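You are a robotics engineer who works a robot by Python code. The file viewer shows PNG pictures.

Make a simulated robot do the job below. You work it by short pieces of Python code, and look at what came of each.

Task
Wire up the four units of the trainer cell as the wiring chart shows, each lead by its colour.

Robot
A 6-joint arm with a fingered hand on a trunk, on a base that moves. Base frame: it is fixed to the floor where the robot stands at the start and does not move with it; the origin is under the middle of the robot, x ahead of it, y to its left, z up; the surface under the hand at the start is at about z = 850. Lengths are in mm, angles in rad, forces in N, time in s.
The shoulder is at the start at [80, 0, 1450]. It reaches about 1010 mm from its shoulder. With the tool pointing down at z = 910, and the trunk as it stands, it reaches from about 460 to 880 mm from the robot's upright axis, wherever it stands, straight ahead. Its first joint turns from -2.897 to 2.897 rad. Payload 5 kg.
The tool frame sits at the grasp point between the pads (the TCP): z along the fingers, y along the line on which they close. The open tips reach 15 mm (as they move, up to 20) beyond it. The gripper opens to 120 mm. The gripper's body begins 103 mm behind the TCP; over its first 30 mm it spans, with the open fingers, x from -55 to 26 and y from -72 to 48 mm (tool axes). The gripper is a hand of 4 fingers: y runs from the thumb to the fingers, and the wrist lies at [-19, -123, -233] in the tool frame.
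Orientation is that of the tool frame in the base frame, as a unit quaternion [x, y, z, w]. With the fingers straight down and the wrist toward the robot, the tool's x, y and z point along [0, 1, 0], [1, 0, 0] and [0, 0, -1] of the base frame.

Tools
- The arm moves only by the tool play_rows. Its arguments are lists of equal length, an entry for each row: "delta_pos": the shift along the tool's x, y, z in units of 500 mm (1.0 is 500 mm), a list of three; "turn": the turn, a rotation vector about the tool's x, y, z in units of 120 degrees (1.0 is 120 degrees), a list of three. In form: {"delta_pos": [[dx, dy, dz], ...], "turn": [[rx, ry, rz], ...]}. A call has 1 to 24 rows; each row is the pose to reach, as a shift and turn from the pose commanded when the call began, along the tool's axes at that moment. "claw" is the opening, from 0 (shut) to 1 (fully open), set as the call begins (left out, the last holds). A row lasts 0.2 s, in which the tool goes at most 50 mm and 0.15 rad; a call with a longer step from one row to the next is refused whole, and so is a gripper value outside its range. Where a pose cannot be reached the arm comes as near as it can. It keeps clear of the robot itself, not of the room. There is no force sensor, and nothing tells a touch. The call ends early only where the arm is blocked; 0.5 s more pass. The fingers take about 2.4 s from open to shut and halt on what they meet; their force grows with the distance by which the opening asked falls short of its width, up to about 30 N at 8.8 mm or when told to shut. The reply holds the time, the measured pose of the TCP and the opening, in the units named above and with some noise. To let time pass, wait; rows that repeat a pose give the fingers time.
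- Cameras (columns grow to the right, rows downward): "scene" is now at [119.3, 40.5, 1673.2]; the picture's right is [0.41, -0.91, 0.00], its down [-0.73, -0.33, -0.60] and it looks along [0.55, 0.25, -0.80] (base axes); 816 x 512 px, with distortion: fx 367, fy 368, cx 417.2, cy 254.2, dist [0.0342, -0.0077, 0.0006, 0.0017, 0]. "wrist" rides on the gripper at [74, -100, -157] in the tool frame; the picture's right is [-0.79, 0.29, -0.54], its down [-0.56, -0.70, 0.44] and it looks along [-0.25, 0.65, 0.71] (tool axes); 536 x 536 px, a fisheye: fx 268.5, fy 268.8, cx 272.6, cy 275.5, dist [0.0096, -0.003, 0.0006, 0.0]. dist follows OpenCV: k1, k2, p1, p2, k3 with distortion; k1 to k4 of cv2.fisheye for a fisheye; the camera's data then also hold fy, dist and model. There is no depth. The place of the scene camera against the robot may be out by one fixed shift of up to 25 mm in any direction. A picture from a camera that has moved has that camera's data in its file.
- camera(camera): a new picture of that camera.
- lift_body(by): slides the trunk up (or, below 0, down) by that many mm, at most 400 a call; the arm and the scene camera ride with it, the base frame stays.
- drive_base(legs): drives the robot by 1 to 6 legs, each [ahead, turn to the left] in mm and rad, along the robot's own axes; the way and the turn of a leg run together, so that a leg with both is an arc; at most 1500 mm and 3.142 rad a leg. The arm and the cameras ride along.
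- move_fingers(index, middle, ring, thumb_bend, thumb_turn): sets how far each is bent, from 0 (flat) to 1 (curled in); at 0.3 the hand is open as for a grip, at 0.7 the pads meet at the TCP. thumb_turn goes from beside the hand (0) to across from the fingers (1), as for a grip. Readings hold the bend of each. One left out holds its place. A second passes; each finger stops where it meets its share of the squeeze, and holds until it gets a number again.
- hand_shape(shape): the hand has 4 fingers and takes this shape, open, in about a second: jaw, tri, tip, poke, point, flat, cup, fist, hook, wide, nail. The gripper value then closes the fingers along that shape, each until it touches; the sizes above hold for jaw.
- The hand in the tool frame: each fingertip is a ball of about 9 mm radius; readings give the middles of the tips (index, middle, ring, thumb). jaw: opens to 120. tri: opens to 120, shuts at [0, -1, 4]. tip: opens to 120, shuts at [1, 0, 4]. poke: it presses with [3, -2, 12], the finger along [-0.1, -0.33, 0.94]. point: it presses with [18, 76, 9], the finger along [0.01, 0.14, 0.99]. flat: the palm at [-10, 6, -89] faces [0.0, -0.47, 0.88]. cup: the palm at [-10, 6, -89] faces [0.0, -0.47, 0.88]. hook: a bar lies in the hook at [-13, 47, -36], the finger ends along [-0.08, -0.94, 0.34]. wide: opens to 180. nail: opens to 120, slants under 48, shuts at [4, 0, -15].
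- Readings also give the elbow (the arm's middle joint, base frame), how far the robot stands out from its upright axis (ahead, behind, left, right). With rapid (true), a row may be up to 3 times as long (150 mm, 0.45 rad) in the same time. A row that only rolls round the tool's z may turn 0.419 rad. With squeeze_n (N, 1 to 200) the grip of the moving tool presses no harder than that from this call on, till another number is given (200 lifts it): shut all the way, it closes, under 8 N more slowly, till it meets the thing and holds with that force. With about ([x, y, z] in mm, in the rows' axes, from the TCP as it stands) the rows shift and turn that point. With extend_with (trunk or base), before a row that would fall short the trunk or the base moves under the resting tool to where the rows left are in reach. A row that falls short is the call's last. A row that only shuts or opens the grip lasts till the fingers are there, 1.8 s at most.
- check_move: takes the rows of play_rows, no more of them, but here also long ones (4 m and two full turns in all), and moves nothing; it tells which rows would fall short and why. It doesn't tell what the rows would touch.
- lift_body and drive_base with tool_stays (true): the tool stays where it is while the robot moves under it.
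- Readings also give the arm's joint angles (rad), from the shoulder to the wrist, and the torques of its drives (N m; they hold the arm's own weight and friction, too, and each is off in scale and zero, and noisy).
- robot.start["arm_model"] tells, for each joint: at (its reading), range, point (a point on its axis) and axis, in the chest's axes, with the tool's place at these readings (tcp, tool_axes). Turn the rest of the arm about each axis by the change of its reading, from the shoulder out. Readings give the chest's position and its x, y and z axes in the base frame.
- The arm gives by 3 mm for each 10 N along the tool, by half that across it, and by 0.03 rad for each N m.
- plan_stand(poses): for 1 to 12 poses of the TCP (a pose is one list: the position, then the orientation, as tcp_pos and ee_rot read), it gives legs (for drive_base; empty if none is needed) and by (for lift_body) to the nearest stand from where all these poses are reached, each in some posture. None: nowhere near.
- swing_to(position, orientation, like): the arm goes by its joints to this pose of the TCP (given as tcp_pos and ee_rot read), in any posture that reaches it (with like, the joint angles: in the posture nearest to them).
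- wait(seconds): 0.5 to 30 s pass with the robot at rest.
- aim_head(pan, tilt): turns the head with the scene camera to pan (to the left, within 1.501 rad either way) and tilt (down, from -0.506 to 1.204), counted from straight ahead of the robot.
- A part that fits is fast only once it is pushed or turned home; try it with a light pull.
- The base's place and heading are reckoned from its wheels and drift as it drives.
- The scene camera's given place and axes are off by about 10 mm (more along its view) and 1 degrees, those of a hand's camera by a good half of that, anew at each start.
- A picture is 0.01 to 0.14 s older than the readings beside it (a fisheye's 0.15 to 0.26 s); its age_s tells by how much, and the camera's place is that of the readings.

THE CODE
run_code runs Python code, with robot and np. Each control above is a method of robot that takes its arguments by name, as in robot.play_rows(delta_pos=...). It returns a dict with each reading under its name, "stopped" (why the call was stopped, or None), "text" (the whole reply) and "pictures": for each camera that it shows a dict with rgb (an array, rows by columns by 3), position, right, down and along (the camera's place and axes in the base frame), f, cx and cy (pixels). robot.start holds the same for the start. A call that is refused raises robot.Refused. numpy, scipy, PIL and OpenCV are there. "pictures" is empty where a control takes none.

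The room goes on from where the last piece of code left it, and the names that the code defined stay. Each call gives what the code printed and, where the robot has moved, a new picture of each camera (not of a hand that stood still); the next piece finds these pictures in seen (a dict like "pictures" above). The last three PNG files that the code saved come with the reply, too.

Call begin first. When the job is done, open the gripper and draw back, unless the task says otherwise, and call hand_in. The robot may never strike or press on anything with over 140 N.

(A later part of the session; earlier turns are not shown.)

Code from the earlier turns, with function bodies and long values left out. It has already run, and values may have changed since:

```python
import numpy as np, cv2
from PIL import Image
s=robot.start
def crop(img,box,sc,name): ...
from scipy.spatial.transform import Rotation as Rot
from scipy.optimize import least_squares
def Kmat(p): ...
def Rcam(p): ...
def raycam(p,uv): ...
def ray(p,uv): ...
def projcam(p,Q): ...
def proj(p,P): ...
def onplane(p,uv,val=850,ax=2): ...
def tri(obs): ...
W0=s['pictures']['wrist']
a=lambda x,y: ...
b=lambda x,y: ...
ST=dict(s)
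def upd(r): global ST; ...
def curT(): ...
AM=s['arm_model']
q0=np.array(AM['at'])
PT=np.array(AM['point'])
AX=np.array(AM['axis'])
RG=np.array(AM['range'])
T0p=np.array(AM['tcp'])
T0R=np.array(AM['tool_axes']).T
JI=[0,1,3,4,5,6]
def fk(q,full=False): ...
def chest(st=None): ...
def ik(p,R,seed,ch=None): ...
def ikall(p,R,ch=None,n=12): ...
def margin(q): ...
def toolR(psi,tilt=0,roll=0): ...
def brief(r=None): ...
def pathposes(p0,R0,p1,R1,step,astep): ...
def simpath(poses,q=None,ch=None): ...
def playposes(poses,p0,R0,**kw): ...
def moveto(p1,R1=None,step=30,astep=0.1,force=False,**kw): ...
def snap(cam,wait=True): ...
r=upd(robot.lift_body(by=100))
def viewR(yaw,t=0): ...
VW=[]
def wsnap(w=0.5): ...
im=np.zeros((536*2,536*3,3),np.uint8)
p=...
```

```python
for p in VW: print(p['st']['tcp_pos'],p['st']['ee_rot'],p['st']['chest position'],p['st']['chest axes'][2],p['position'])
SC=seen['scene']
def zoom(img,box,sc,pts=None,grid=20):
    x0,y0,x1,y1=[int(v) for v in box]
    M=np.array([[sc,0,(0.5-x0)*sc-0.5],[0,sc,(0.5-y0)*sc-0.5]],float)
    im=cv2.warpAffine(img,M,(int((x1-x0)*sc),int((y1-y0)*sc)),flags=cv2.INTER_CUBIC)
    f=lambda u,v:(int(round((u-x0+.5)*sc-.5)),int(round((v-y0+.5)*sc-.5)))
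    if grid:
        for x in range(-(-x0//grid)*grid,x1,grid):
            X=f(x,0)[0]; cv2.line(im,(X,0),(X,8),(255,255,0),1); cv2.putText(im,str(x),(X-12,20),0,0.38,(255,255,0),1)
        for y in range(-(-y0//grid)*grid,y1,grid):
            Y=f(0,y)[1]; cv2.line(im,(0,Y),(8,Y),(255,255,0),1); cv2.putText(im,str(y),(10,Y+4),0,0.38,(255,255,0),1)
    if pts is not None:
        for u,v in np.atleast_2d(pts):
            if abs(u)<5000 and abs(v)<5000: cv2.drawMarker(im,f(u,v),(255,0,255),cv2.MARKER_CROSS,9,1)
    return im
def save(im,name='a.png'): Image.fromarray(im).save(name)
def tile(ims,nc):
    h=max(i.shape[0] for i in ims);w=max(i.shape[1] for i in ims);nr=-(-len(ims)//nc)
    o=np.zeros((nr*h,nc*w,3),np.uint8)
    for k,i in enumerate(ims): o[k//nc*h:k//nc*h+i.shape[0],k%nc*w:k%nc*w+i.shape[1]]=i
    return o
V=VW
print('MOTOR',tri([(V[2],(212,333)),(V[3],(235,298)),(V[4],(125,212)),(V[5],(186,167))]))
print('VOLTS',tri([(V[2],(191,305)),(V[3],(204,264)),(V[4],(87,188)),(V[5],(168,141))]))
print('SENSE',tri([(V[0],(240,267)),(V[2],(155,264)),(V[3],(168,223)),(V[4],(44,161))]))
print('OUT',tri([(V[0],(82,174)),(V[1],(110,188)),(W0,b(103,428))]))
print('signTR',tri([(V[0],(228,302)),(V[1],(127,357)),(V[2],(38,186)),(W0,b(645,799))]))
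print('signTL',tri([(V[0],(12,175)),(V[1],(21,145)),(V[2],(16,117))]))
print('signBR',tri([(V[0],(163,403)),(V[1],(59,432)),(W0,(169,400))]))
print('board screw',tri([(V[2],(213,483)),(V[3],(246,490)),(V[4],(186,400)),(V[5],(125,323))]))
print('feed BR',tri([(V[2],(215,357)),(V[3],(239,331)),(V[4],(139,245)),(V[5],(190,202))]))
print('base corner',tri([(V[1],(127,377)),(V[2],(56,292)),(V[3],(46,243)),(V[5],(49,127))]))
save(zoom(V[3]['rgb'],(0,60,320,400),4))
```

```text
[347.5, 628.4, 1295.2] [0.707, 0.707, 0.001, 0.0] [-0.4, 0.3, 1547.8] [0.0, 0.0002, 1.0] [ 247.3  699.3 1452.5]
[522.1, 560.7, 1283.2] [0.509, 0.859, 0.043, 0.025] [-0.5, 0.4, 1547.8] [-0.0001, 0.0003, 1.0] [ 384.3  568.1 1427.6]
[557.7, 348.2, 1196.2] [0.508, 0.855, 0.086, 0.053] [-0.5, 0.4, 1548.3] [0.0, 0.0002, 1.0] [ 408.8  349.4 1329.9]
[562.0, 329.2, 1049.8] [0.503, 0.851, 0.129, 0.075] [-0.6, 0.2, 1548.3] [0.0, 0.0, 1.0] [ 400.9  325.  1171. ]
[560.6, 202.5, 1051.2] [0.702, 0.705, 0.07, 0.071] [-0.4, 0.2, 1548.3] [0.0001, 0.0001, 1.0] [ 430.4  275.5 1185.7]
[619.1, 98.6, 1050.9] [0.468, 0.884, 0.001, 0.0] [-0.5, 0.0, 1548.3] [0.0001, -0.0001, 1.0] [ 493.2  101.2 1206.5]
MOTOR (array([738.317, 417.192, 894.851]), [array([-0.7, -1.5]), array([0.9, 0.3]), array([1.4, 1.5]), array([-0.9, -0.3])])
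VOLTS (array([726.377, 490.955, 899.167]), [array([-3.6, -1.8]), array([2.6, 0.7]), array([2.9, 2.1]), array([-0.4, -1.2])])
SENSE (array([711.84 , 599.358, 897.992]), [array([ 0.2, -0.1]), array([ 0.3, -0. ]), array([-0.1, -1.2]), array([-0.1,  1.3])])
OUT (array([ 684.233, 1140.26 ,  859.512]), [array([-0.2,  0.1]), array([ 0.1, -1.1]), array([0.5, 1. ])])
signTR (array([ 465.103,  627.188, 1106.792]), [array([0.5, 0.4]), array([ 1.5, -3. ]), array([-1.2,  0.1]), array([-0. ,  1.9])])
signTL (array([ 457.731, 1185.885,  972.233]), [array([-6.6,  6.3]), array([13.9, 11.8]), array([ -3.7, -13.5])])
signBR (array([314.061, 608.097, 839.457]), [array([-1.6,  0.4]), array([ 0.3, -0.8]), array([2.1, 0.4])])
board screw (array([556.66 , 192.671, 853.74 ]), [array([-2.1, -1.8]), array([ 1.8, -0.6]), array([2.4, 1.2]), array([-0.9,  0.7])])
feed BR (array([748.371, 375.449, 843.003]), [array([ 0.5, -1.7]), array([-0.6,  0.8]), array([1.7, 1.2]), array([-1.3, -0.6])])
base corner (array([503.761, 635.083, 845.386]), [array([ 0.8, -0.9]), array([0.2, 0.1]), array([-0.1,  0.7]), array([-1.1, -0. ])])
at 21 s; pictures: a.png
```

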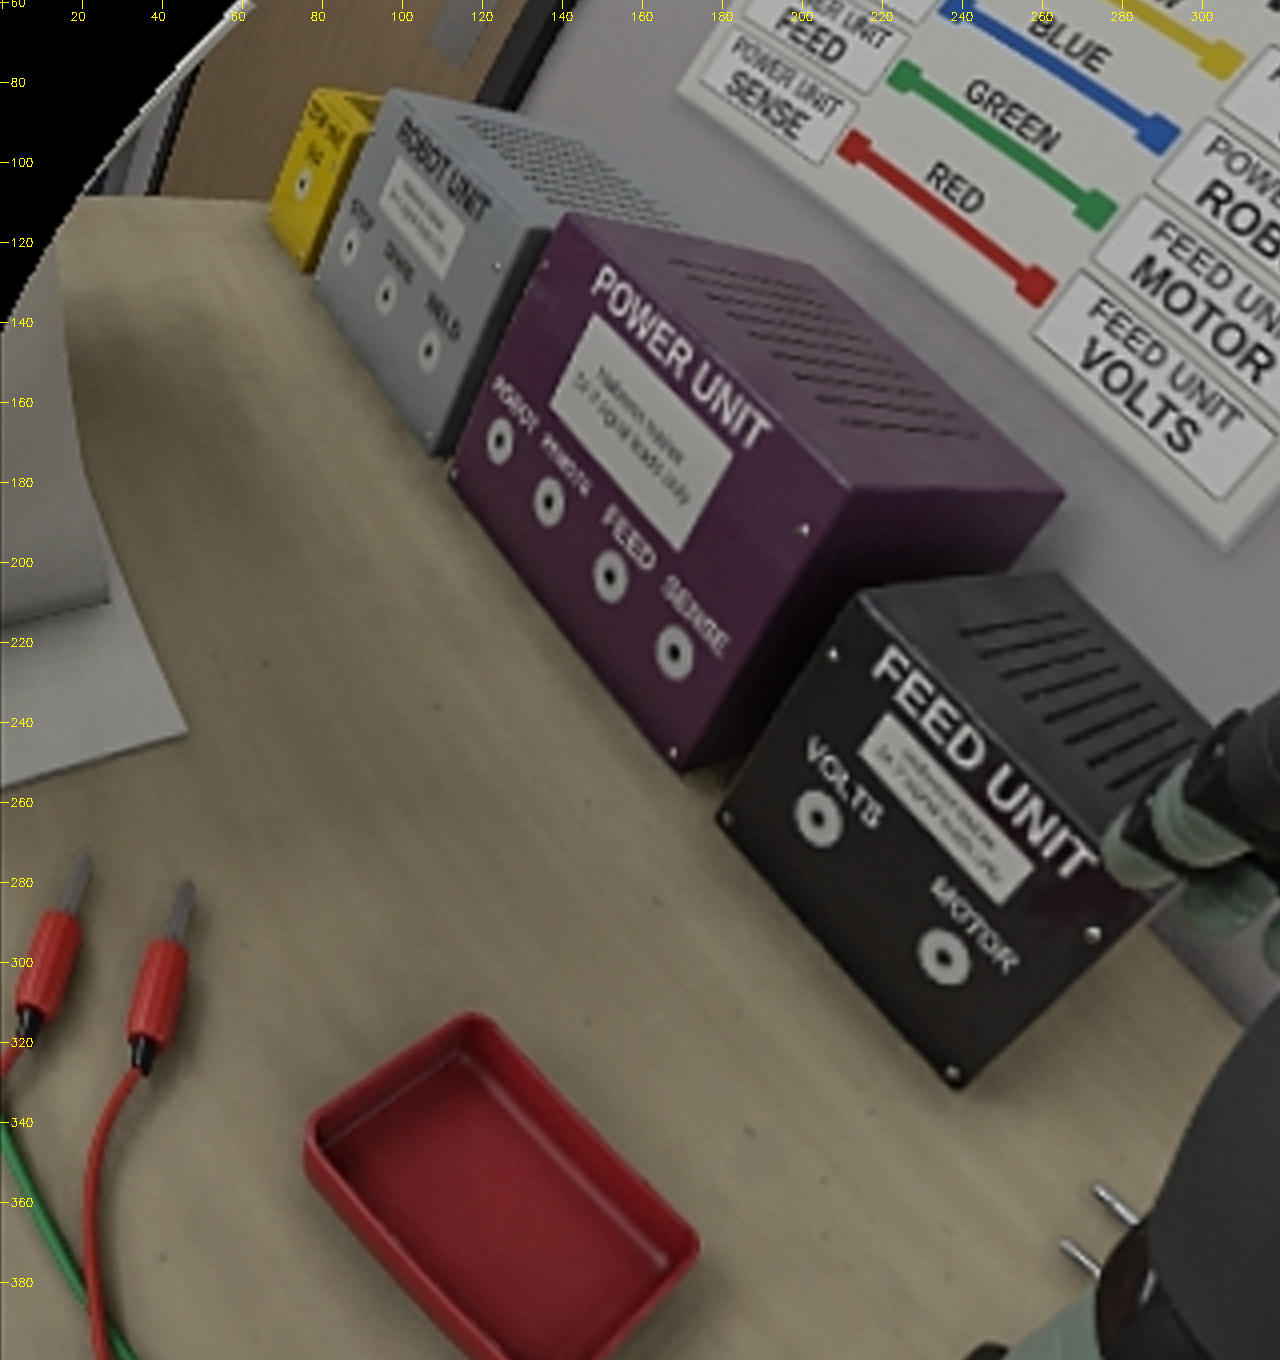

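```python
moveto((560,250,1080),viewR(0.2,0.1)); brief()
ims=[]
def claw(v,n=1,**kw):
    r=upd(robot.play_rows(delta_pos=[[0,0,0]]*n,turn=[[0,0,0]]*n,claw=float(v),**kw)); return r
def fing(): print(ST['shape'],ST['grip_width'],ST['bend'],ST['fingertips'])
robot.aim_head(pan=0.4,tilt=0.85)
sims=[]
for sh in ['tip','nail','tri']:
    upd(robot.hand_shape(shape=sh)); fing()
    for v in [0.4,0.25,0.12]:
        claw(v); upd(robot.wait(seconds=0.6)); fing()
    w=snap('wrist'); ims.append(zoom(w['rgb'],(180,190,460,440),2))
    c=snap('scene'); u=proj(c,np.array(ST['tcp_pos'])); sims.append(zoom(c['rgb'],(u[0]-70,u[1]-70,u[0]+70,u[1]+55),4))
save(tile(ims+sims,3))
```

```text
t 22.8 tcp [560.7, 250.3, 1079.4] q [-0.536, 0.126, 0.0, 2.011, -0.23, -1.426, 0.288] grip 119.7 base [-1.1, -0.3, -0.003] chest z 1548.3
tip 116.0 [0.32, 0.92, 0.92, 0.3, 0.97] [[0.5, 63.6, 5.7], [-10.6, -4.0, -54.0], [-33.2, -8.5, -60.3], [-0.2, -70.2, 1.2]]
tip 47.3 [0.53, 0.93, 0.95, 0.54, 1.0] [[0.6, 33.3, 5.4], [-11.2, -4.3, -55.0], [-33.0, -8.0, -65.1], [-0.2, -34.2, 3.7]]
tip 30.1 [0.6, 0.93, 0.95, 0.61, 1.0] [[1.9, 22.9, 5.0], [-11.2, -4.0, -56.0], [-33.0, -8.0, -65.1], [-0.3, -24.7, 3.8]]
tip 14.8 [0.65, 0.93, 0.95, 0.66, 1.0] [[2.2, 15.8, 4.8], [-11.6, -4.0, -56.2], [-33.0, -7.2, -66.0], [-0.4, -17.9, 3.5]]
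nail 111.9 [0.31, 0.93, 0.95, 0.33, 0.98] [[-0.1, 65.2, 3.7], [-11.6, -4.0, -56.2], [-33.0, -7.2, -66.0], [-0.2, -69.9, 1.4]]
nail 48.2 [0.64, 0.93, 0.95, 0.43, 1.0] [[2.3, 33.4, -14.7], [-12.9, -3.3, -54.6], [-33.0, -7.2, -66.0], [3.3, -34.2, -16.5]]
nail 28.8 [0.71, 0.93, 0.95, 0.48, 1.0] [[3.6, 23.1, -14.8], [-12.0, -3.9, -56.2], [-32.2, -7.9, -65.0], [2.5, -25.5, -16.0]]
nail 15.4 [0.73, 0.93, 0.95, 0.48, 1.0] [[4.8, 16.7, -14.1], [-10.9, -4.4, -55.5], [-32.2, -7.9, -65.0], [3.1, -17.6, -17.5]]
tri 111.3 [0.31, 0.33, 0.95, 0.34, 0.97] [[9.8, 67.8, 4.0], [-11.8, 64.5, 5.1], [-32.2, -7.9, -65.0], [1.1, -68.1, 2.7]]
tri 48.4 [0.54, 0.54, 0.95, 0.55, 1.0] [[11.3, 32.9, 3.5], [-10.6, 32.8, 4.6], [-32.2, -7.9, -65.0], [0.6, -33.0, 3.5]]
tri 30.0 [0.6, 0.6, 0.95, 0.6, 1.0] [[11.0, 24.5, 5.2], [-11.0, 24.1, 4.7], [-32.8, -8.1, -65.6], [0.6, -25.1, 3.0]]
tri 14.0 [0.65, 0.65, 0.95, 0.65, 1.0] [[10.6, 15.0, 5.0], [-11.2, 15.9, 5.0], [-32.7, -7.8, -65.1], [0.8, -16.7, 2.6]]
at 46 s; pictures: scene, wrist, a.png
```

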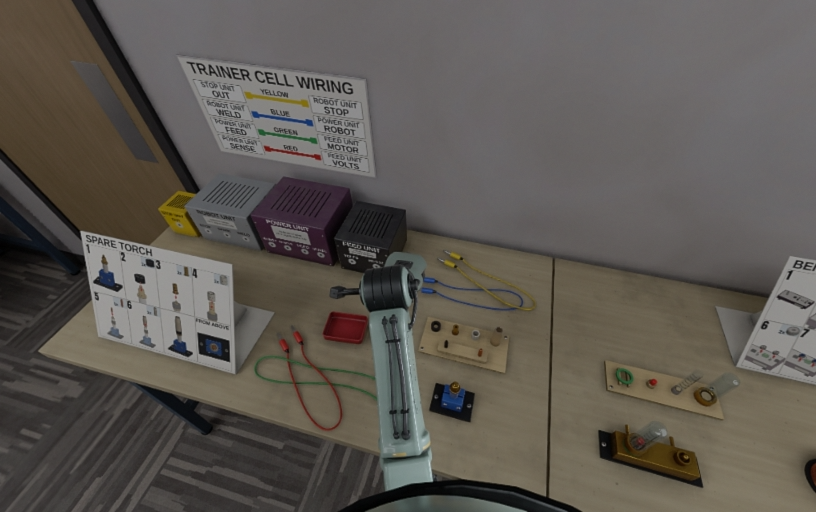

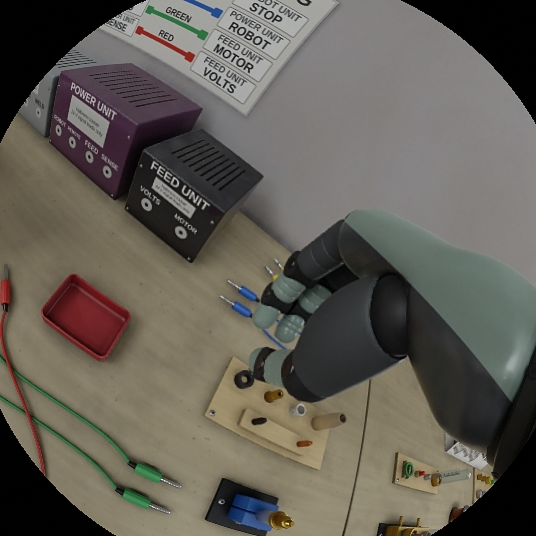

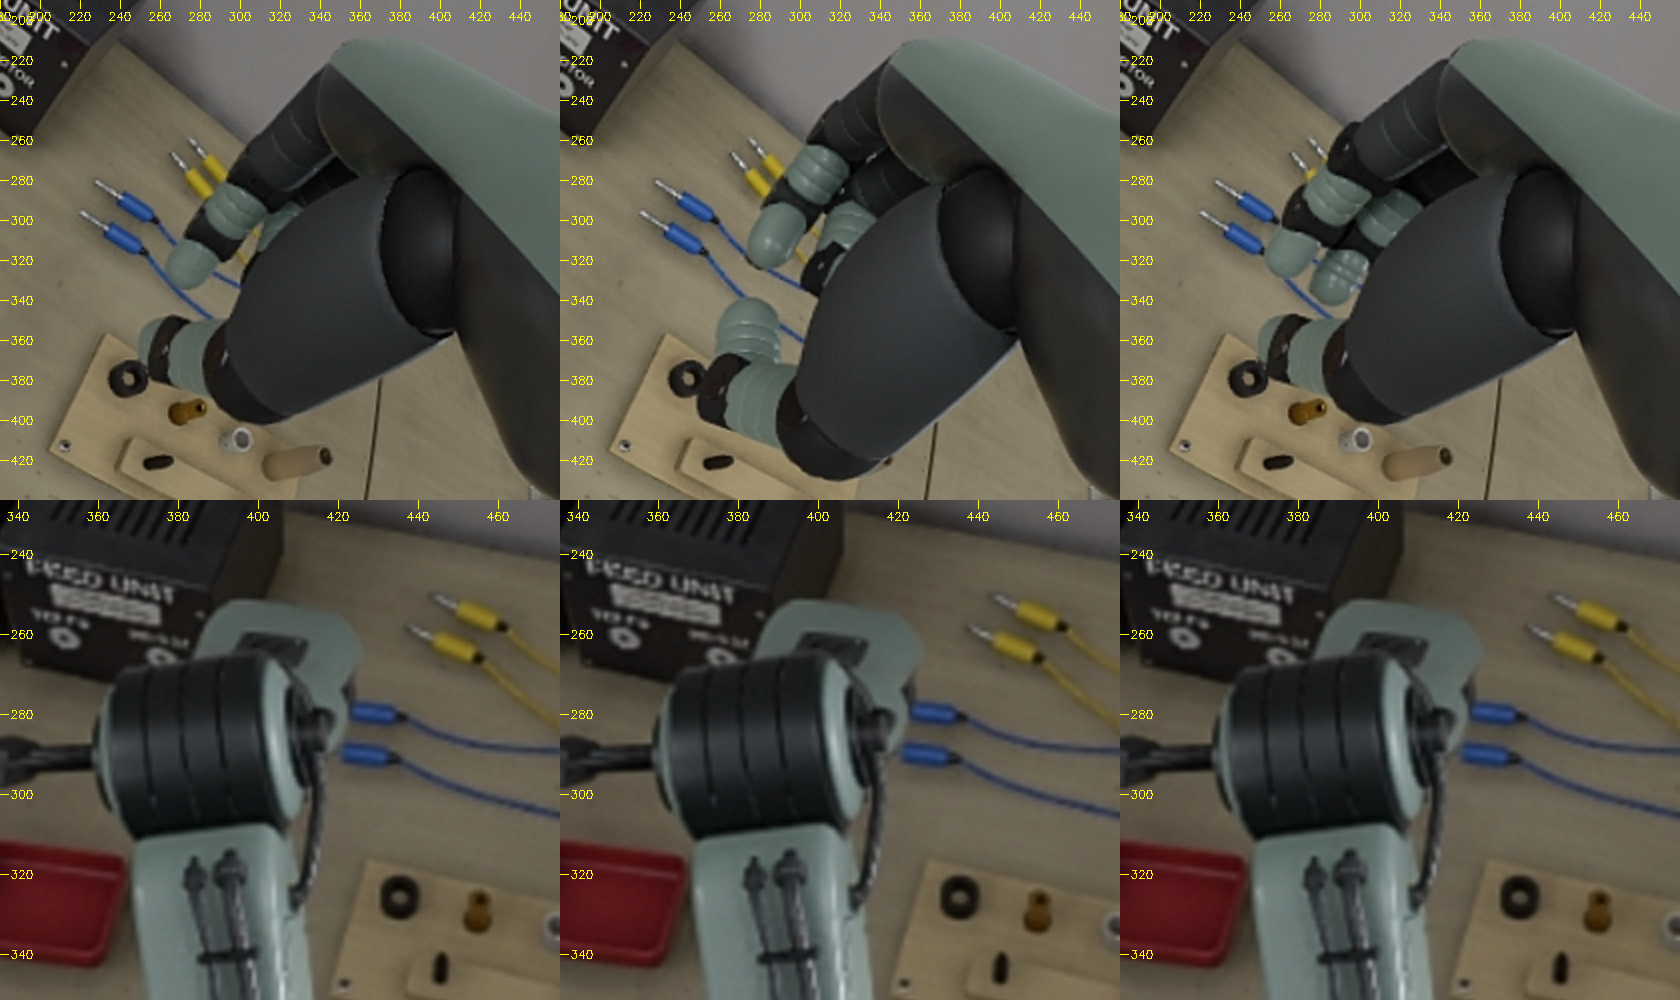

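```python
VW.append(wsnap())
plan=[((560,430,1050),0.2,0.3),((560,430,1000),0.1,0.5),((600,430,1100),-0.5,0.2),((560,400,1020),-0.7,0.3),((580,300,1000),-0.3,0.0),((600,300,1000),0.6,0.1),((600,420,1050),1.0,0.1),((520,420,1150),0.2,0.0)]
for P,yaw,t in plan:
    R=viewR(yaw,t); q,e=ik(np.array(P,float),R,ST['joint angles'])
    pts=fk(q,True)[2]+chest()[0]
    print(P,np.round(q,2),round(e,1),'elbow',pts[2],'wrist',pts[4],'cam',P+R@np.array([74,-100,-157]))
```

```text
(560, 430, 1050) [-0.89  0.27  0.    1.62 -0.6  -1.15  0.73] 0.0 elbow [ 171.075  113.409 1166.351] wrist [ 381.308  373.967 1236.318] cam [ 406.197  474.328 1170.436]
(560, 430, 1000) [-0.97  0.22  0.    1.42 -1.   -0.98  1.17] 0.0 elbow [ 151.545  106.044 1160.1  ] wrist [ 343.471  388.78  1145.592] cam [ 390.399  487.355 1089.838]
(600, 430, 1100) [-0.93  0.65  0.    1.21 -0.84 -1.66  1.27] 0.0 elbow [ 243.76   221.846 1246.772] wrist [ 444.347  492.911 1303.986] cam [ 522.096  556.882 1234.004]
(560, 400, 1020) [-1.    0.59  0.    1.01 -0.95 -1.7   1.62] 0.0 elbow [ 220.339  218.502 1232.804] wrist [ 405.006  505.176 1206.313] cam [ 499.118  548.032 1140.436]
(580, 300, 1000) [-0.7   0.3   0.    1.57 -0.53 -1.49  0.94] 0.0 elbow [ 199.622  101.094 1170.828] wrist [ 456.842  317.779 1233.036] cam [ 506.335  400.247 1157.   ]
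(600, 300, 1000) [-0.46  0.21  0.    1.66  0.11 -1.13 -0.15] 0.0 elbow [ 188.84    53.565 1158.017] wrist [ 490.871  201.784 1219.596] cam [ 463.159  296.043 1146.232]
(600, 420, 1050) [-0.56  0.44  0.    1.47  0.31 -1.22 -0.44] 0.0 elbow [ 254.772  109.732 1195.635] wrist [ 537.751  287.031 1269.602] cam [ 475.502  363.067 1196.232]
(520, 420, 1150) [-0.86  0.44  0.    1.81 -0.38 -1.71  0.5 ] 0.0 elbow [ 216.161  158.813 1197.264] wrist [ 403.418  376.537 1383.046] cam [ 407.292  472.658 1307.   ]
at 46 s; pictures: scene, wrist
```

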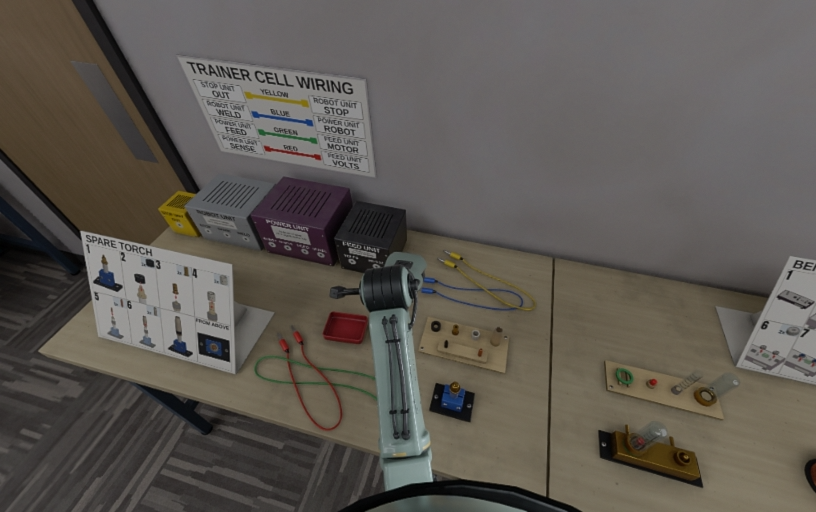

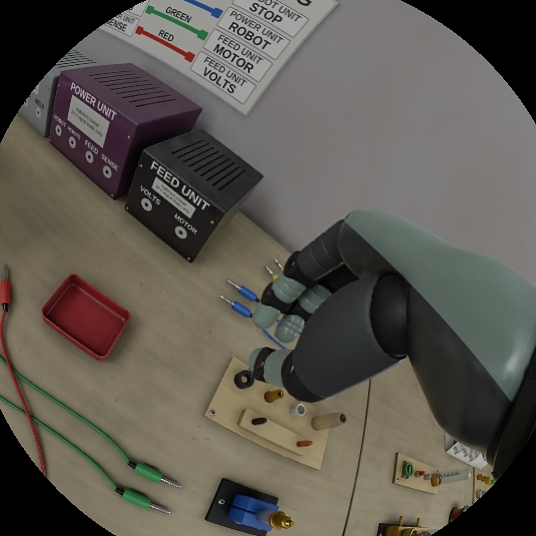

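```python
for P,yaw,t in plan:
    ok=moveto(P,viewR(yaw,t)); 
    if not ok: break
    VW.append(wsnap()); brief()
save(tile([p['rgb'] for p in VW[6:]],3))
```

```text
t 48.9 tcp [560.4, 428.8, 1050.0] q [-0.892, 0.269, 0.0, 1.621, -0.606, -1.155, 0.724] grip 14.0 base [-1.1, -0.3, -0.003] chest z 1548.6
t 50.4 tcp [558.6, 432.1, 1001.2] q [-0.977, 0.222, 0.0, 1.419, -1.002, -0.981, 1.176] grip 14.1 base [-1.1, -0.3, -0.003] chest z 1548.6
t 53.0 tcp [601.7, 429.5, 1097.4] q [-0.934, 0.644, 0.0, 1.204, -0.841, -1.651, 1.269] grip 14.1 base [-1.1, -0.3, -0.003] chest z 1548.6
t 54.8 tcp [557.8, 399.5, 1022.0] q [-1.0, 0.586, 0.0, 1.033, -0.944, -1.707, 1.609] grip 14.1 base [-1.1, -0.3, -0.003] chest z 1548.7
t 57.2 tcp [581.5, 300.7, 999.2] q [-0.696, 0.298, 0.0, 1.567, -0.529, -1.492, 0.934] grip 14.1 base [-1.1, -0.3, -0.003] chest z 1548.6
t 60.0 tcp [598.7, 299.9, 999.0] q [-0.459, 0.201, 0.0, 1.667, 0.099, -1.124, -0.143] grip 14.1 base [-1.1, -0.3, -0.003] chest z 1548.3
t 62.1 tcp [597.7, 419.8, 1051.1] q [-0.562, 0.429, 0.0, 1.48, 0.316, -1.227, -0.443] grip 14.1 base [-1.1, -0.3, -0.003] chest z 1549.0
t 64.8 tcp [522.3, 419.6, 1150.0] q [-0.853, 0.443, 0.0, 1.815, -0.374, -1.707, 0.494] grip 14.1 base [-1.1, -0.3, -0.003] chest z 1547.8
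at 65 s; pictures: scene, wrist, a.png
```

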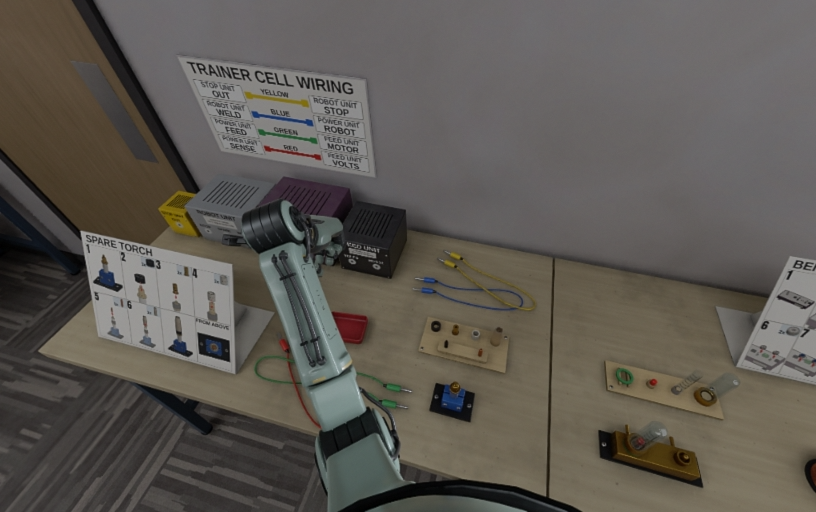

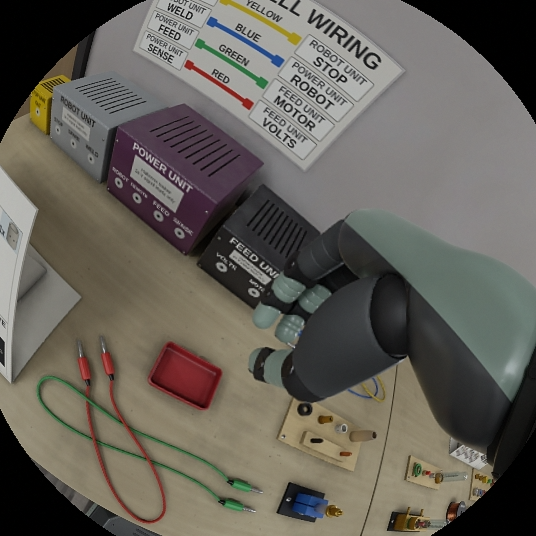

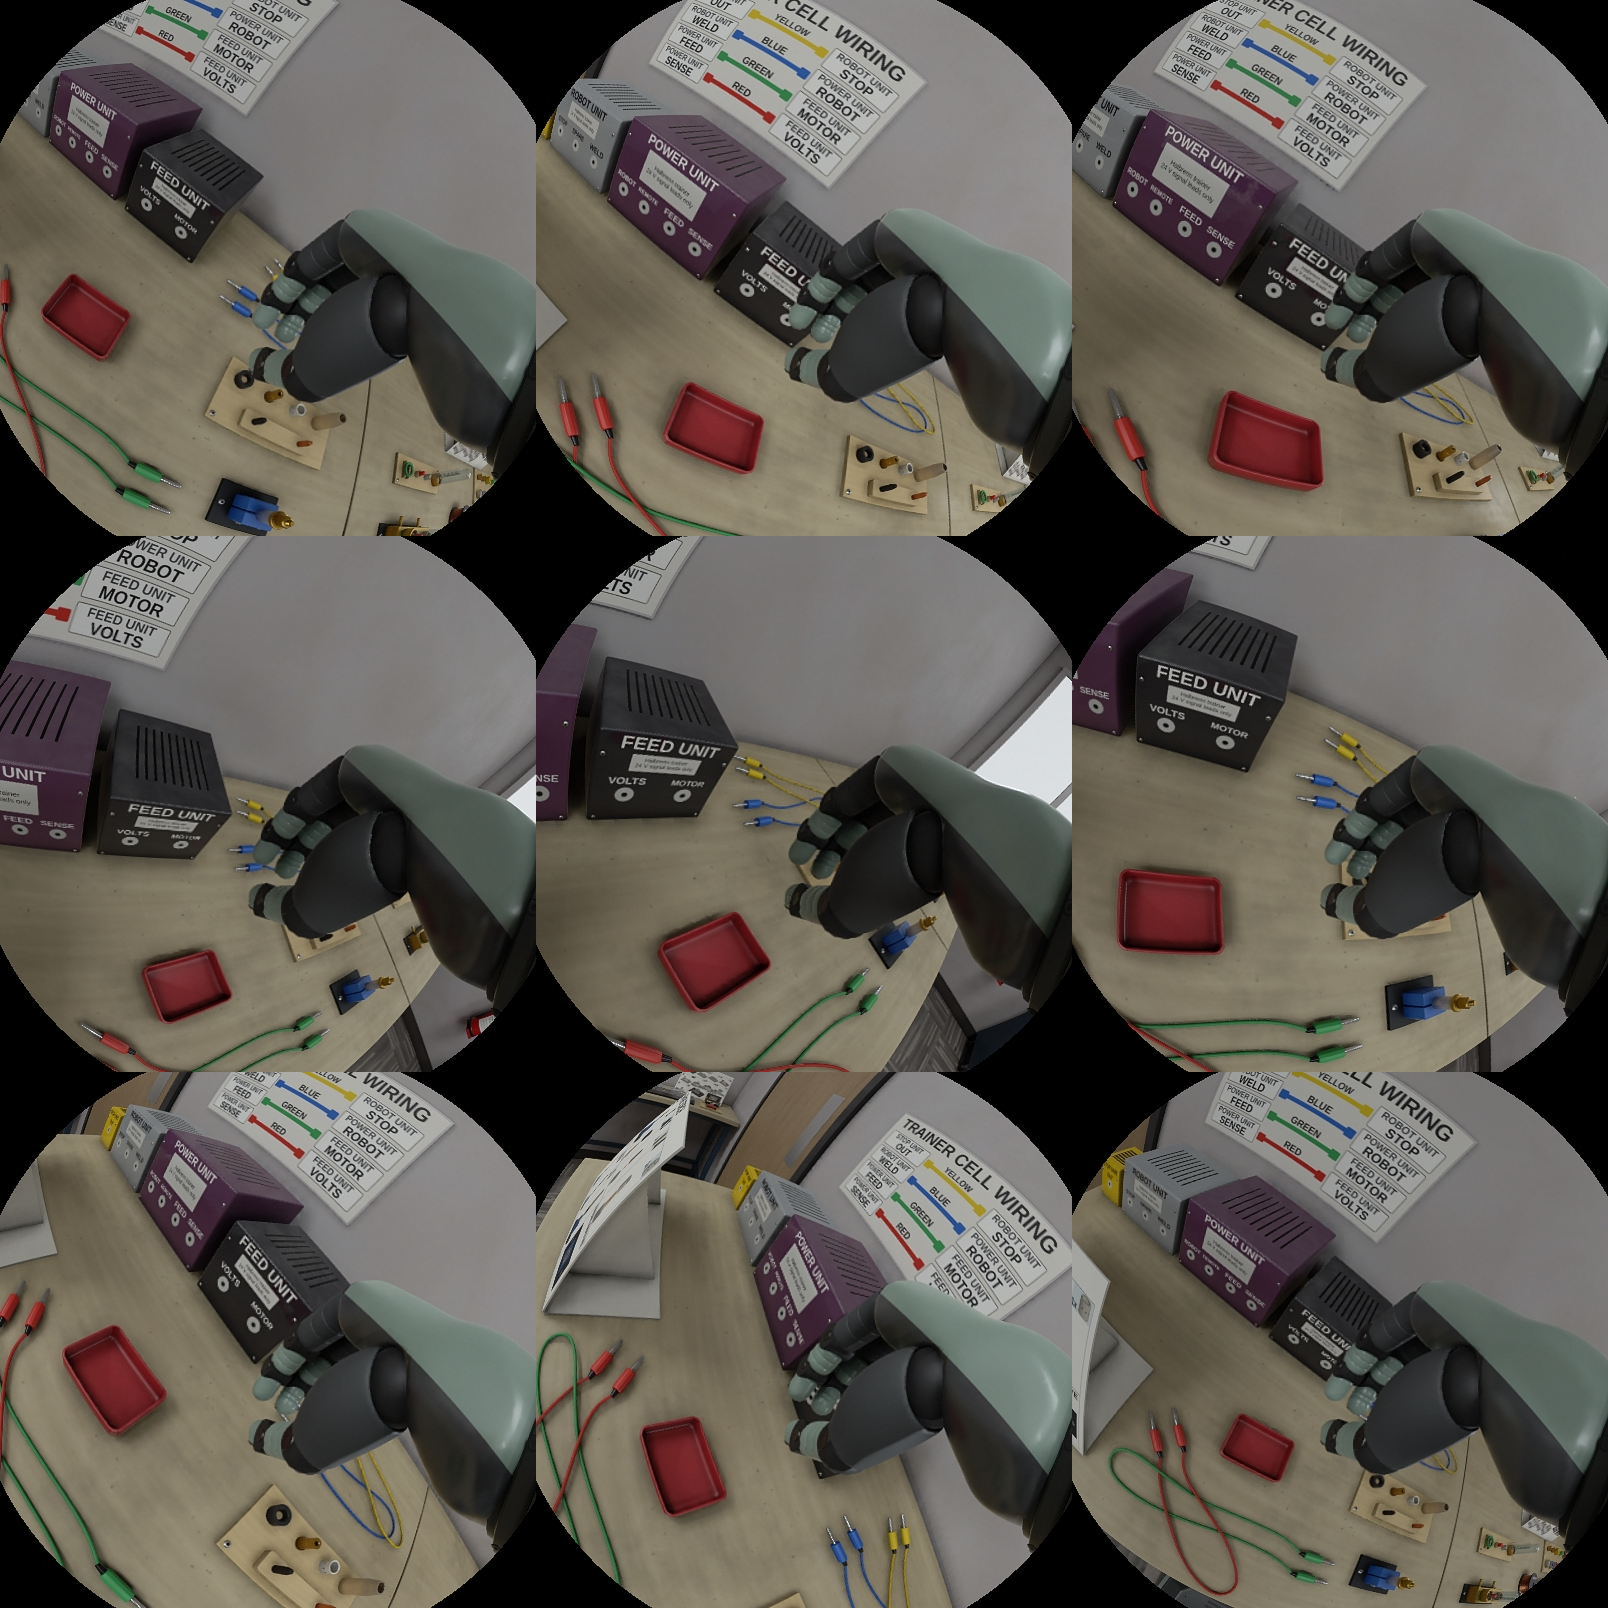

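```python
def gray(img): return cv2.cvtColor(img,cv2.COLOR_RGB2GRAY).astype(np.float32)
def rect(p,C,U,Vv,w,h,res,img=None,mask=False):
    # patch centred on C, columns along U, rows along Vv
    xs=(np.arange(int(w/res))-(int(w/res)-1)/2)*res; ys=(np.arange(int(h/res))-(int(h/res)-1)/2)*res
    P=C+xs[None,:,None]*U+ys[:,None,None]*Vv
    uv=proj(p,P.reshape(-1,3)).reshape(len(ys),len(xs),2).astype(np.float32)
    return cv2.remap(p['rgb'] if img is None else img,uv[...,0],uv[...,1],cv2.INTER_NEAREST if mask else cv2.INTER_CUBIC)
TH=0.16
def axes(th): return np.array([np.cos(th),np.sin(th),0]),np.array([-np.sin(th),np.cos(th),0]),np.array([0,0,1.])
N,L,Z=axes(TH)
ims=[rect(p,np.array([700,690,930.]),-L,-Z,800,200,1.0) for p in VW]
save(tile(ims,2))
X,_=tri([(V[0],(218,126)),(V[1],(246,178)),(V[2],(199,126)),(V[3],(212,97))]);print(X,_,X@N)
ims=[rect(p,X+np.array([0,0,80])-L*80,-L,-Z,520,360,1.3) for p in VW]
save(tile(ims,4),'b.png')
```

```text
[ 923.751  890.331 1083.306] [array([-1.9, -0.7]), array([0.9, 2.7]), array([-0.3, -0.9]), array([ 1.1, -0.5])] 1053.7986087046845
at 65 s; pictures: a.png, b.png
```

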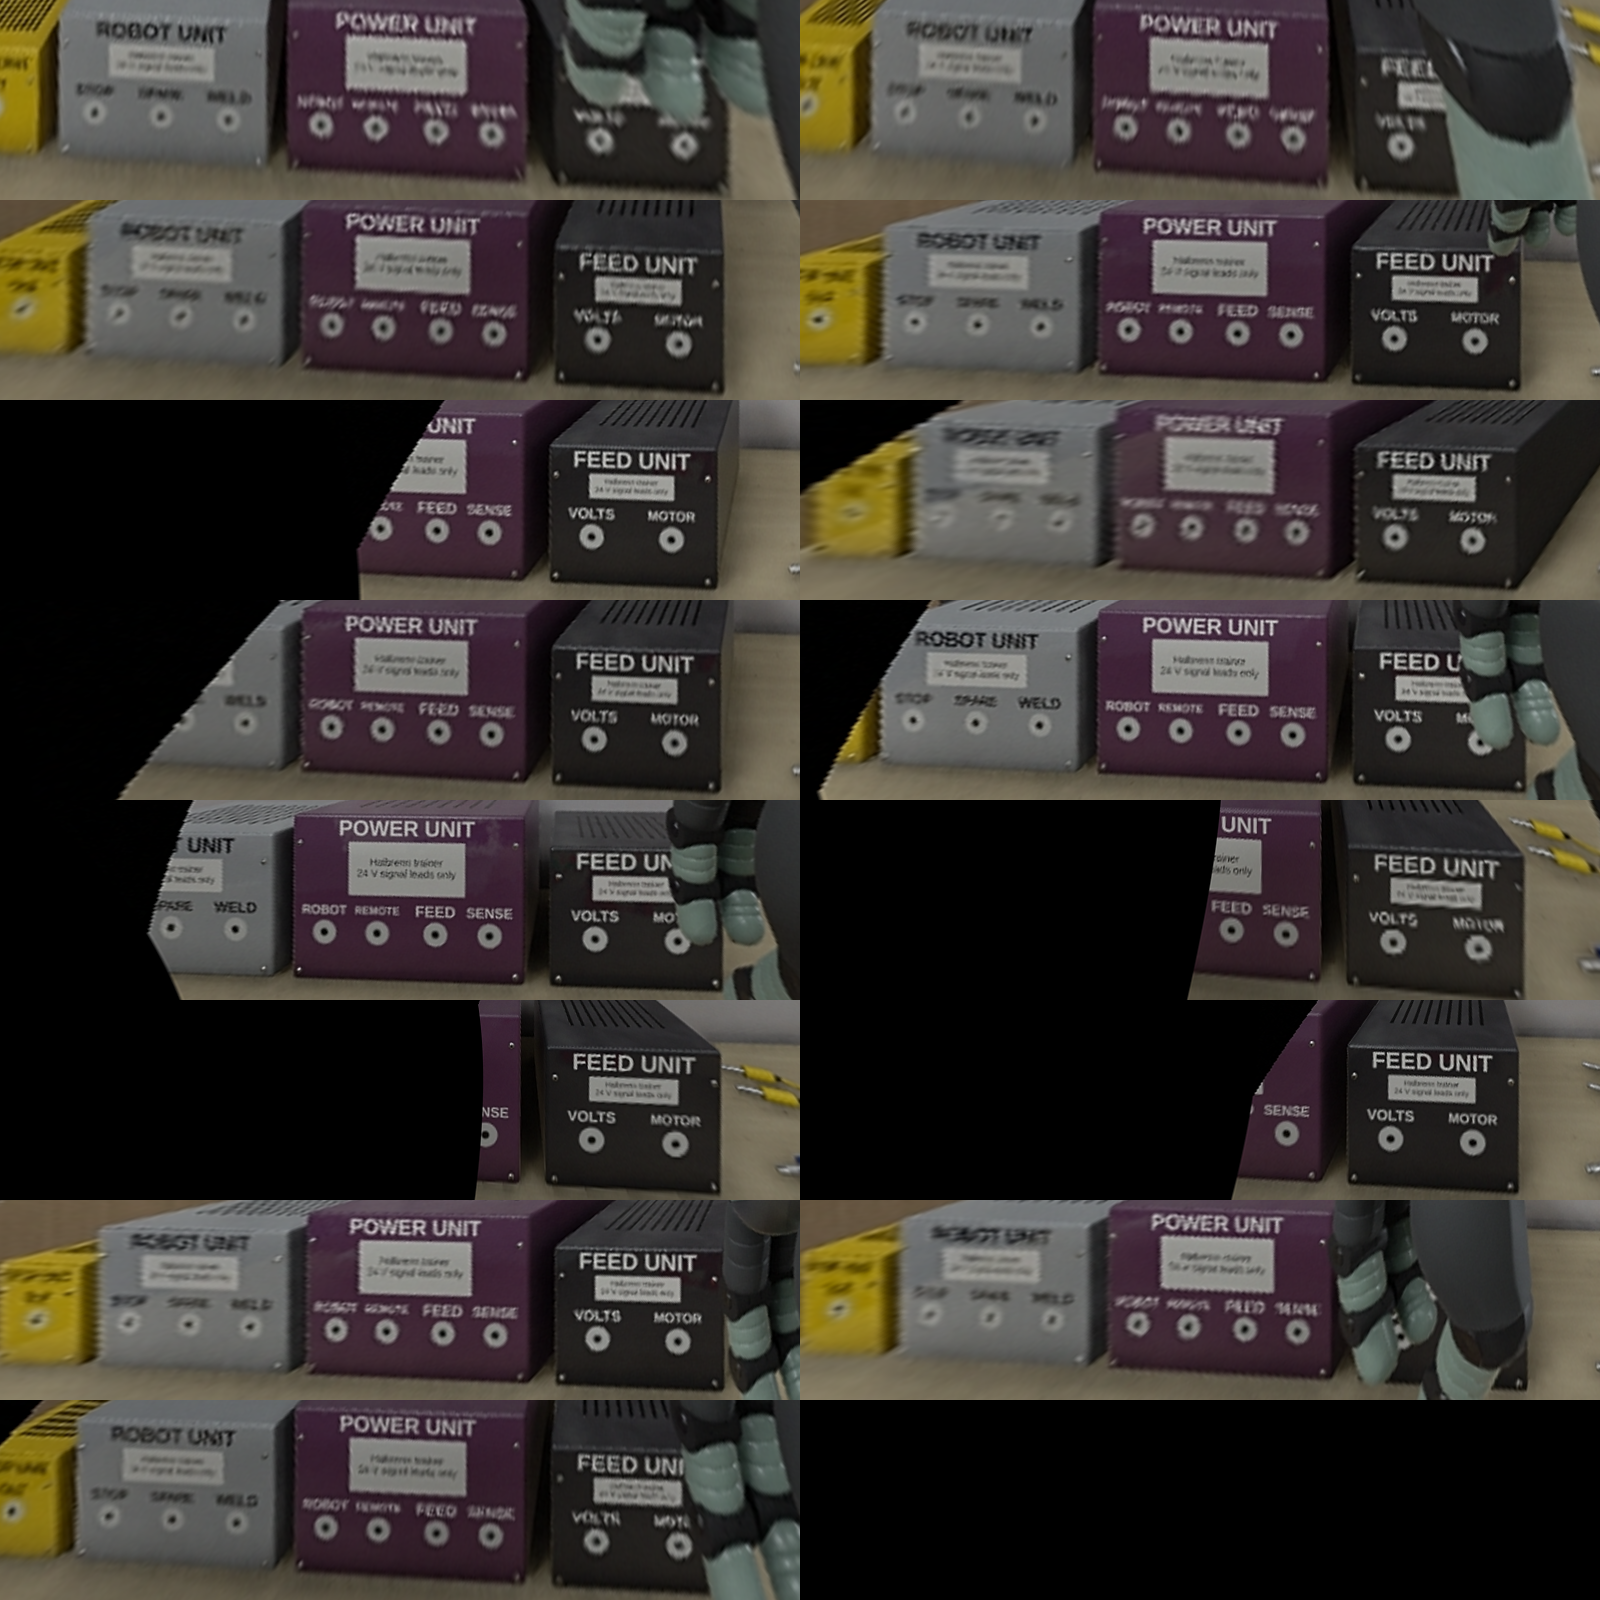

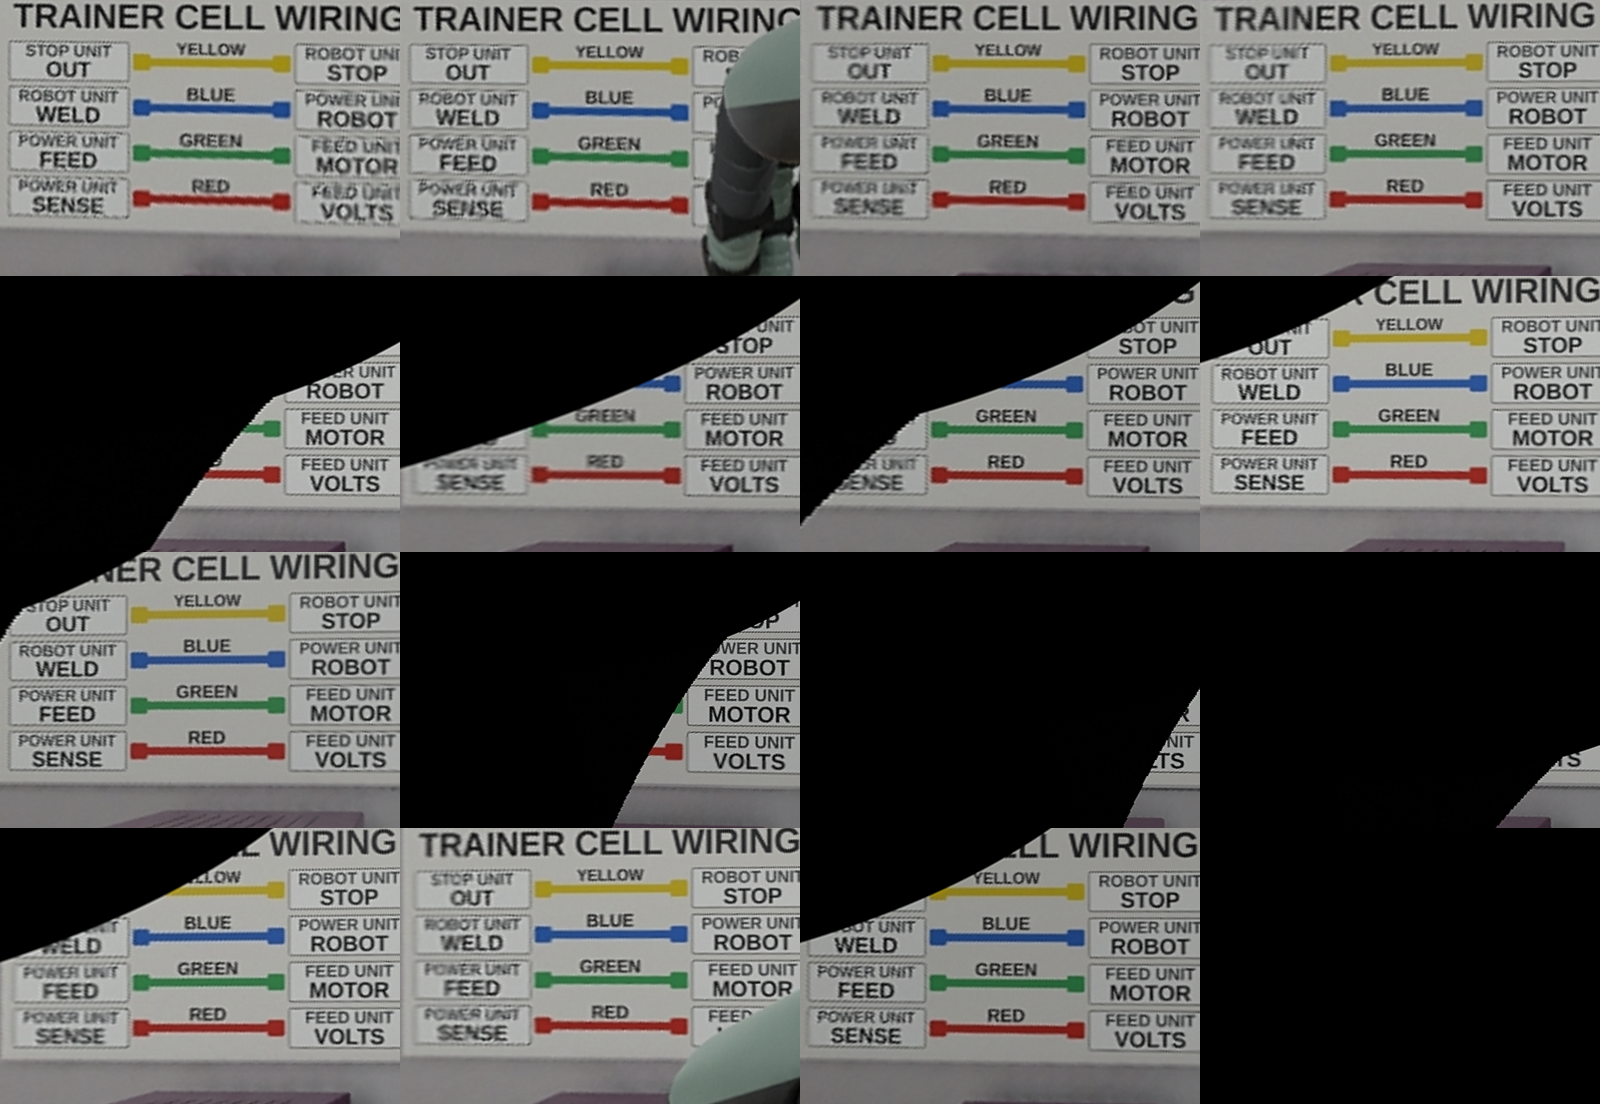

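```python
def ringT(res,ro=12.3,ri=3.5,size=30,bg=0.2):
    n=int(size/res); ss=4
    xs=((np.arange(n*ss)+.5)/ss-n/2)*res; r=np.hypot(xs[None],xs[:,None])
    t=np.where(r<ri,0.,np.where(r<ro,1.,bg)).astype(np.float32)
    t=cv2.resize(t,(n,n),interpolation=cv2.INTER_AREA); return cv2.GaussianBlur(t,(0,0),0.8/res)
def blue(img): return img[...,2].astype(np.float32)
def match(p,lm,srch=14):
    T=lm['T'];res=lm['res'];h,w=T.shape[:2]; m=int(srch/res)
    uv=proj(p,lm['P'])
    H,W=p['rgb'].shape[:2]
    if not(6<uv[0]<W-6 and 6<uv[1]<H-6): return None
    if p['model']=='fisheye' and np.hypot(uv[0]-p['cx'],uv[1]-p['cy'])>292: return None
    if (lm['P']-p['position'])@p['along']<20: return None
    I=rect(p,lm['P'],lm['U'],lm['V'],(w+2*m+.01)*res,(h+2*m+.01)*res,res)
    I=blue(I) if lm.get('ring') else gray(I)
    c=cv2.matchTemplate(I,T,cv2.TM_CCOEFF_NORMED); j,i=np.unravel_index(np.argmax(c),c.shape)
    if i in(0,c.shape[1]-1) or j in(0,c.shape[0]-1): return None
    di=0.5*(c[j,i-1]-c[j,i+1])/(c[j,i-1]-2*c[j,i]+c[j,i+1]); dj=0.5*(c[j-1,i]-c[j+1,i])/(c[j-1,i]-2*c[j,i]+c[j+1,i])
    P=lm['P']+lm['U']*(i+di-m)*res+lm['V']*(j+dj-m)*res
    return proj(p,P),float(c[j,i]),P
LM={}
C0=np.array([700,690,930.])
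pp=lambda x,y:C0-L*(x-399.5)-Z*(y-99.5)
for n,x,y,bg in [('OUT',20,112,0.1),('STOP',113,120,.7),('SPARE',176,123,.7),('WELD',240,125,.7),('ROBOT',328,129,.25),('REMOTE',381,131,.25),('FEED',438,133,.25),('SENSE',492,135,.25),('VOLTS',596,139,.2),('MOTOR',676,142,.2)]:
    LM[n]=dict(P=pp(x,y),U=-L,V=-Z,res=0.5,T=ringT(0.5,bg=bg),ring=True)
def addlm(n,p,P,U,Vv,w,h,res):
    LM[n]=dict(P=np.array(P,float),U=U,V=Vv,res=res,T=cv2.GaussianBlur(gray(rect(p,P,U,Vv,w,h,res)),(0,0),0.7))
for n,v,x,y,w,h in [('tROBOT',7,150,40,66,26),('tRUNIT',7,212,41,56,26),('lROBOT',7,170,71,120,42),('tPOWER',8,378,29,84,26),('tPUNIT',8,450,29,60,26),('lPOWER',8,407,69,124,62),('tFEED',11,600,61,62,26),('tFUNIT',11,665,62,62,26),('lFEED',11,631,90,94,32)]:
    addlm(n,V[v],pp(x,y),-L,-Z,w,h,0.8)
CC=X+np.array([0,0,80])-L*80
cp=lambda x,y:CC-L*(x-199.5)*1.3-Z*(y-137.5)*1.3
for k,(x,y) in enumerate([(68,63),(68,110),(68,155),(68,200),(208,56),(208,102),(208,147),(208,192),(345,63),(345,110),(345,155),(345,200),(60,18),(200,18),(330,18)]):
    addlm('c%d'%k,V[14] if False else V[3],cp(x,y),-L,-Z,90,48,1.0) if y<100 or x>400 else addlm('c%d'%k,V[7],cp(x,y),-L,-Z,90,48,1.0)
# table features
save(tile([rect(V[i],np.array([560,380,846.]),-L,-N,700,520,1.0) for i in (3,4,6,11,12,14)],2))
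def collect(views,thr=0.8,srch=14):
    obs=[]
    for i,p in enumerate(views):
        for n,lm in LM.items():
            m=match(p,lm,srch)
            if m and m[1]>thr: obs.append((i,n,m[0],m[1]))
    return obs
obs=collect(VW,0.75,20); print(len(obs))
from collections import Counter
print(Counter(o[1] for o in obs)); print(Counter(o[0] for o in obs))
```

```text
330
Counter({'SENSE': 14, 'VOLTS': 14, 'FEED': 13, 'MOTOR': 13, 'c10': 12, 'tFEED': 12, 'WELD': 11, 'ROBOT': 11, 'REMOTE': 11, 'tPUNIT': 11, 'lPOWER': 11, 'c7': 11, 'c9': 11, 'c11': 11, 'lFEED': 11, 'c3': 10, 'c6': 10, 'tRUNIT': 9, 'c2': 9, 'c5': 9, 'c14': 9, 'tPOWER': 9, 'tFUNIT': 9, 'STOP': 8, 'SPARE': 8, 'tROBOT': 8, 'lROBOT': 8, 'c1': 8, 'c4': 8, 'c8': 8, 'c0': 6, 'c13': 6, 'OUT': 6, 'c12': 5})
Counter({2: 34, 3: 34, 14: 30, 0: 29, 12: 29, 7: 28, 13: 28, 8: 27, 1: 26, 6: 18, 5: 16, 9: 11, 4: 9, 11: 6, 10: 5})
at 65 s; pictures: a.png
```

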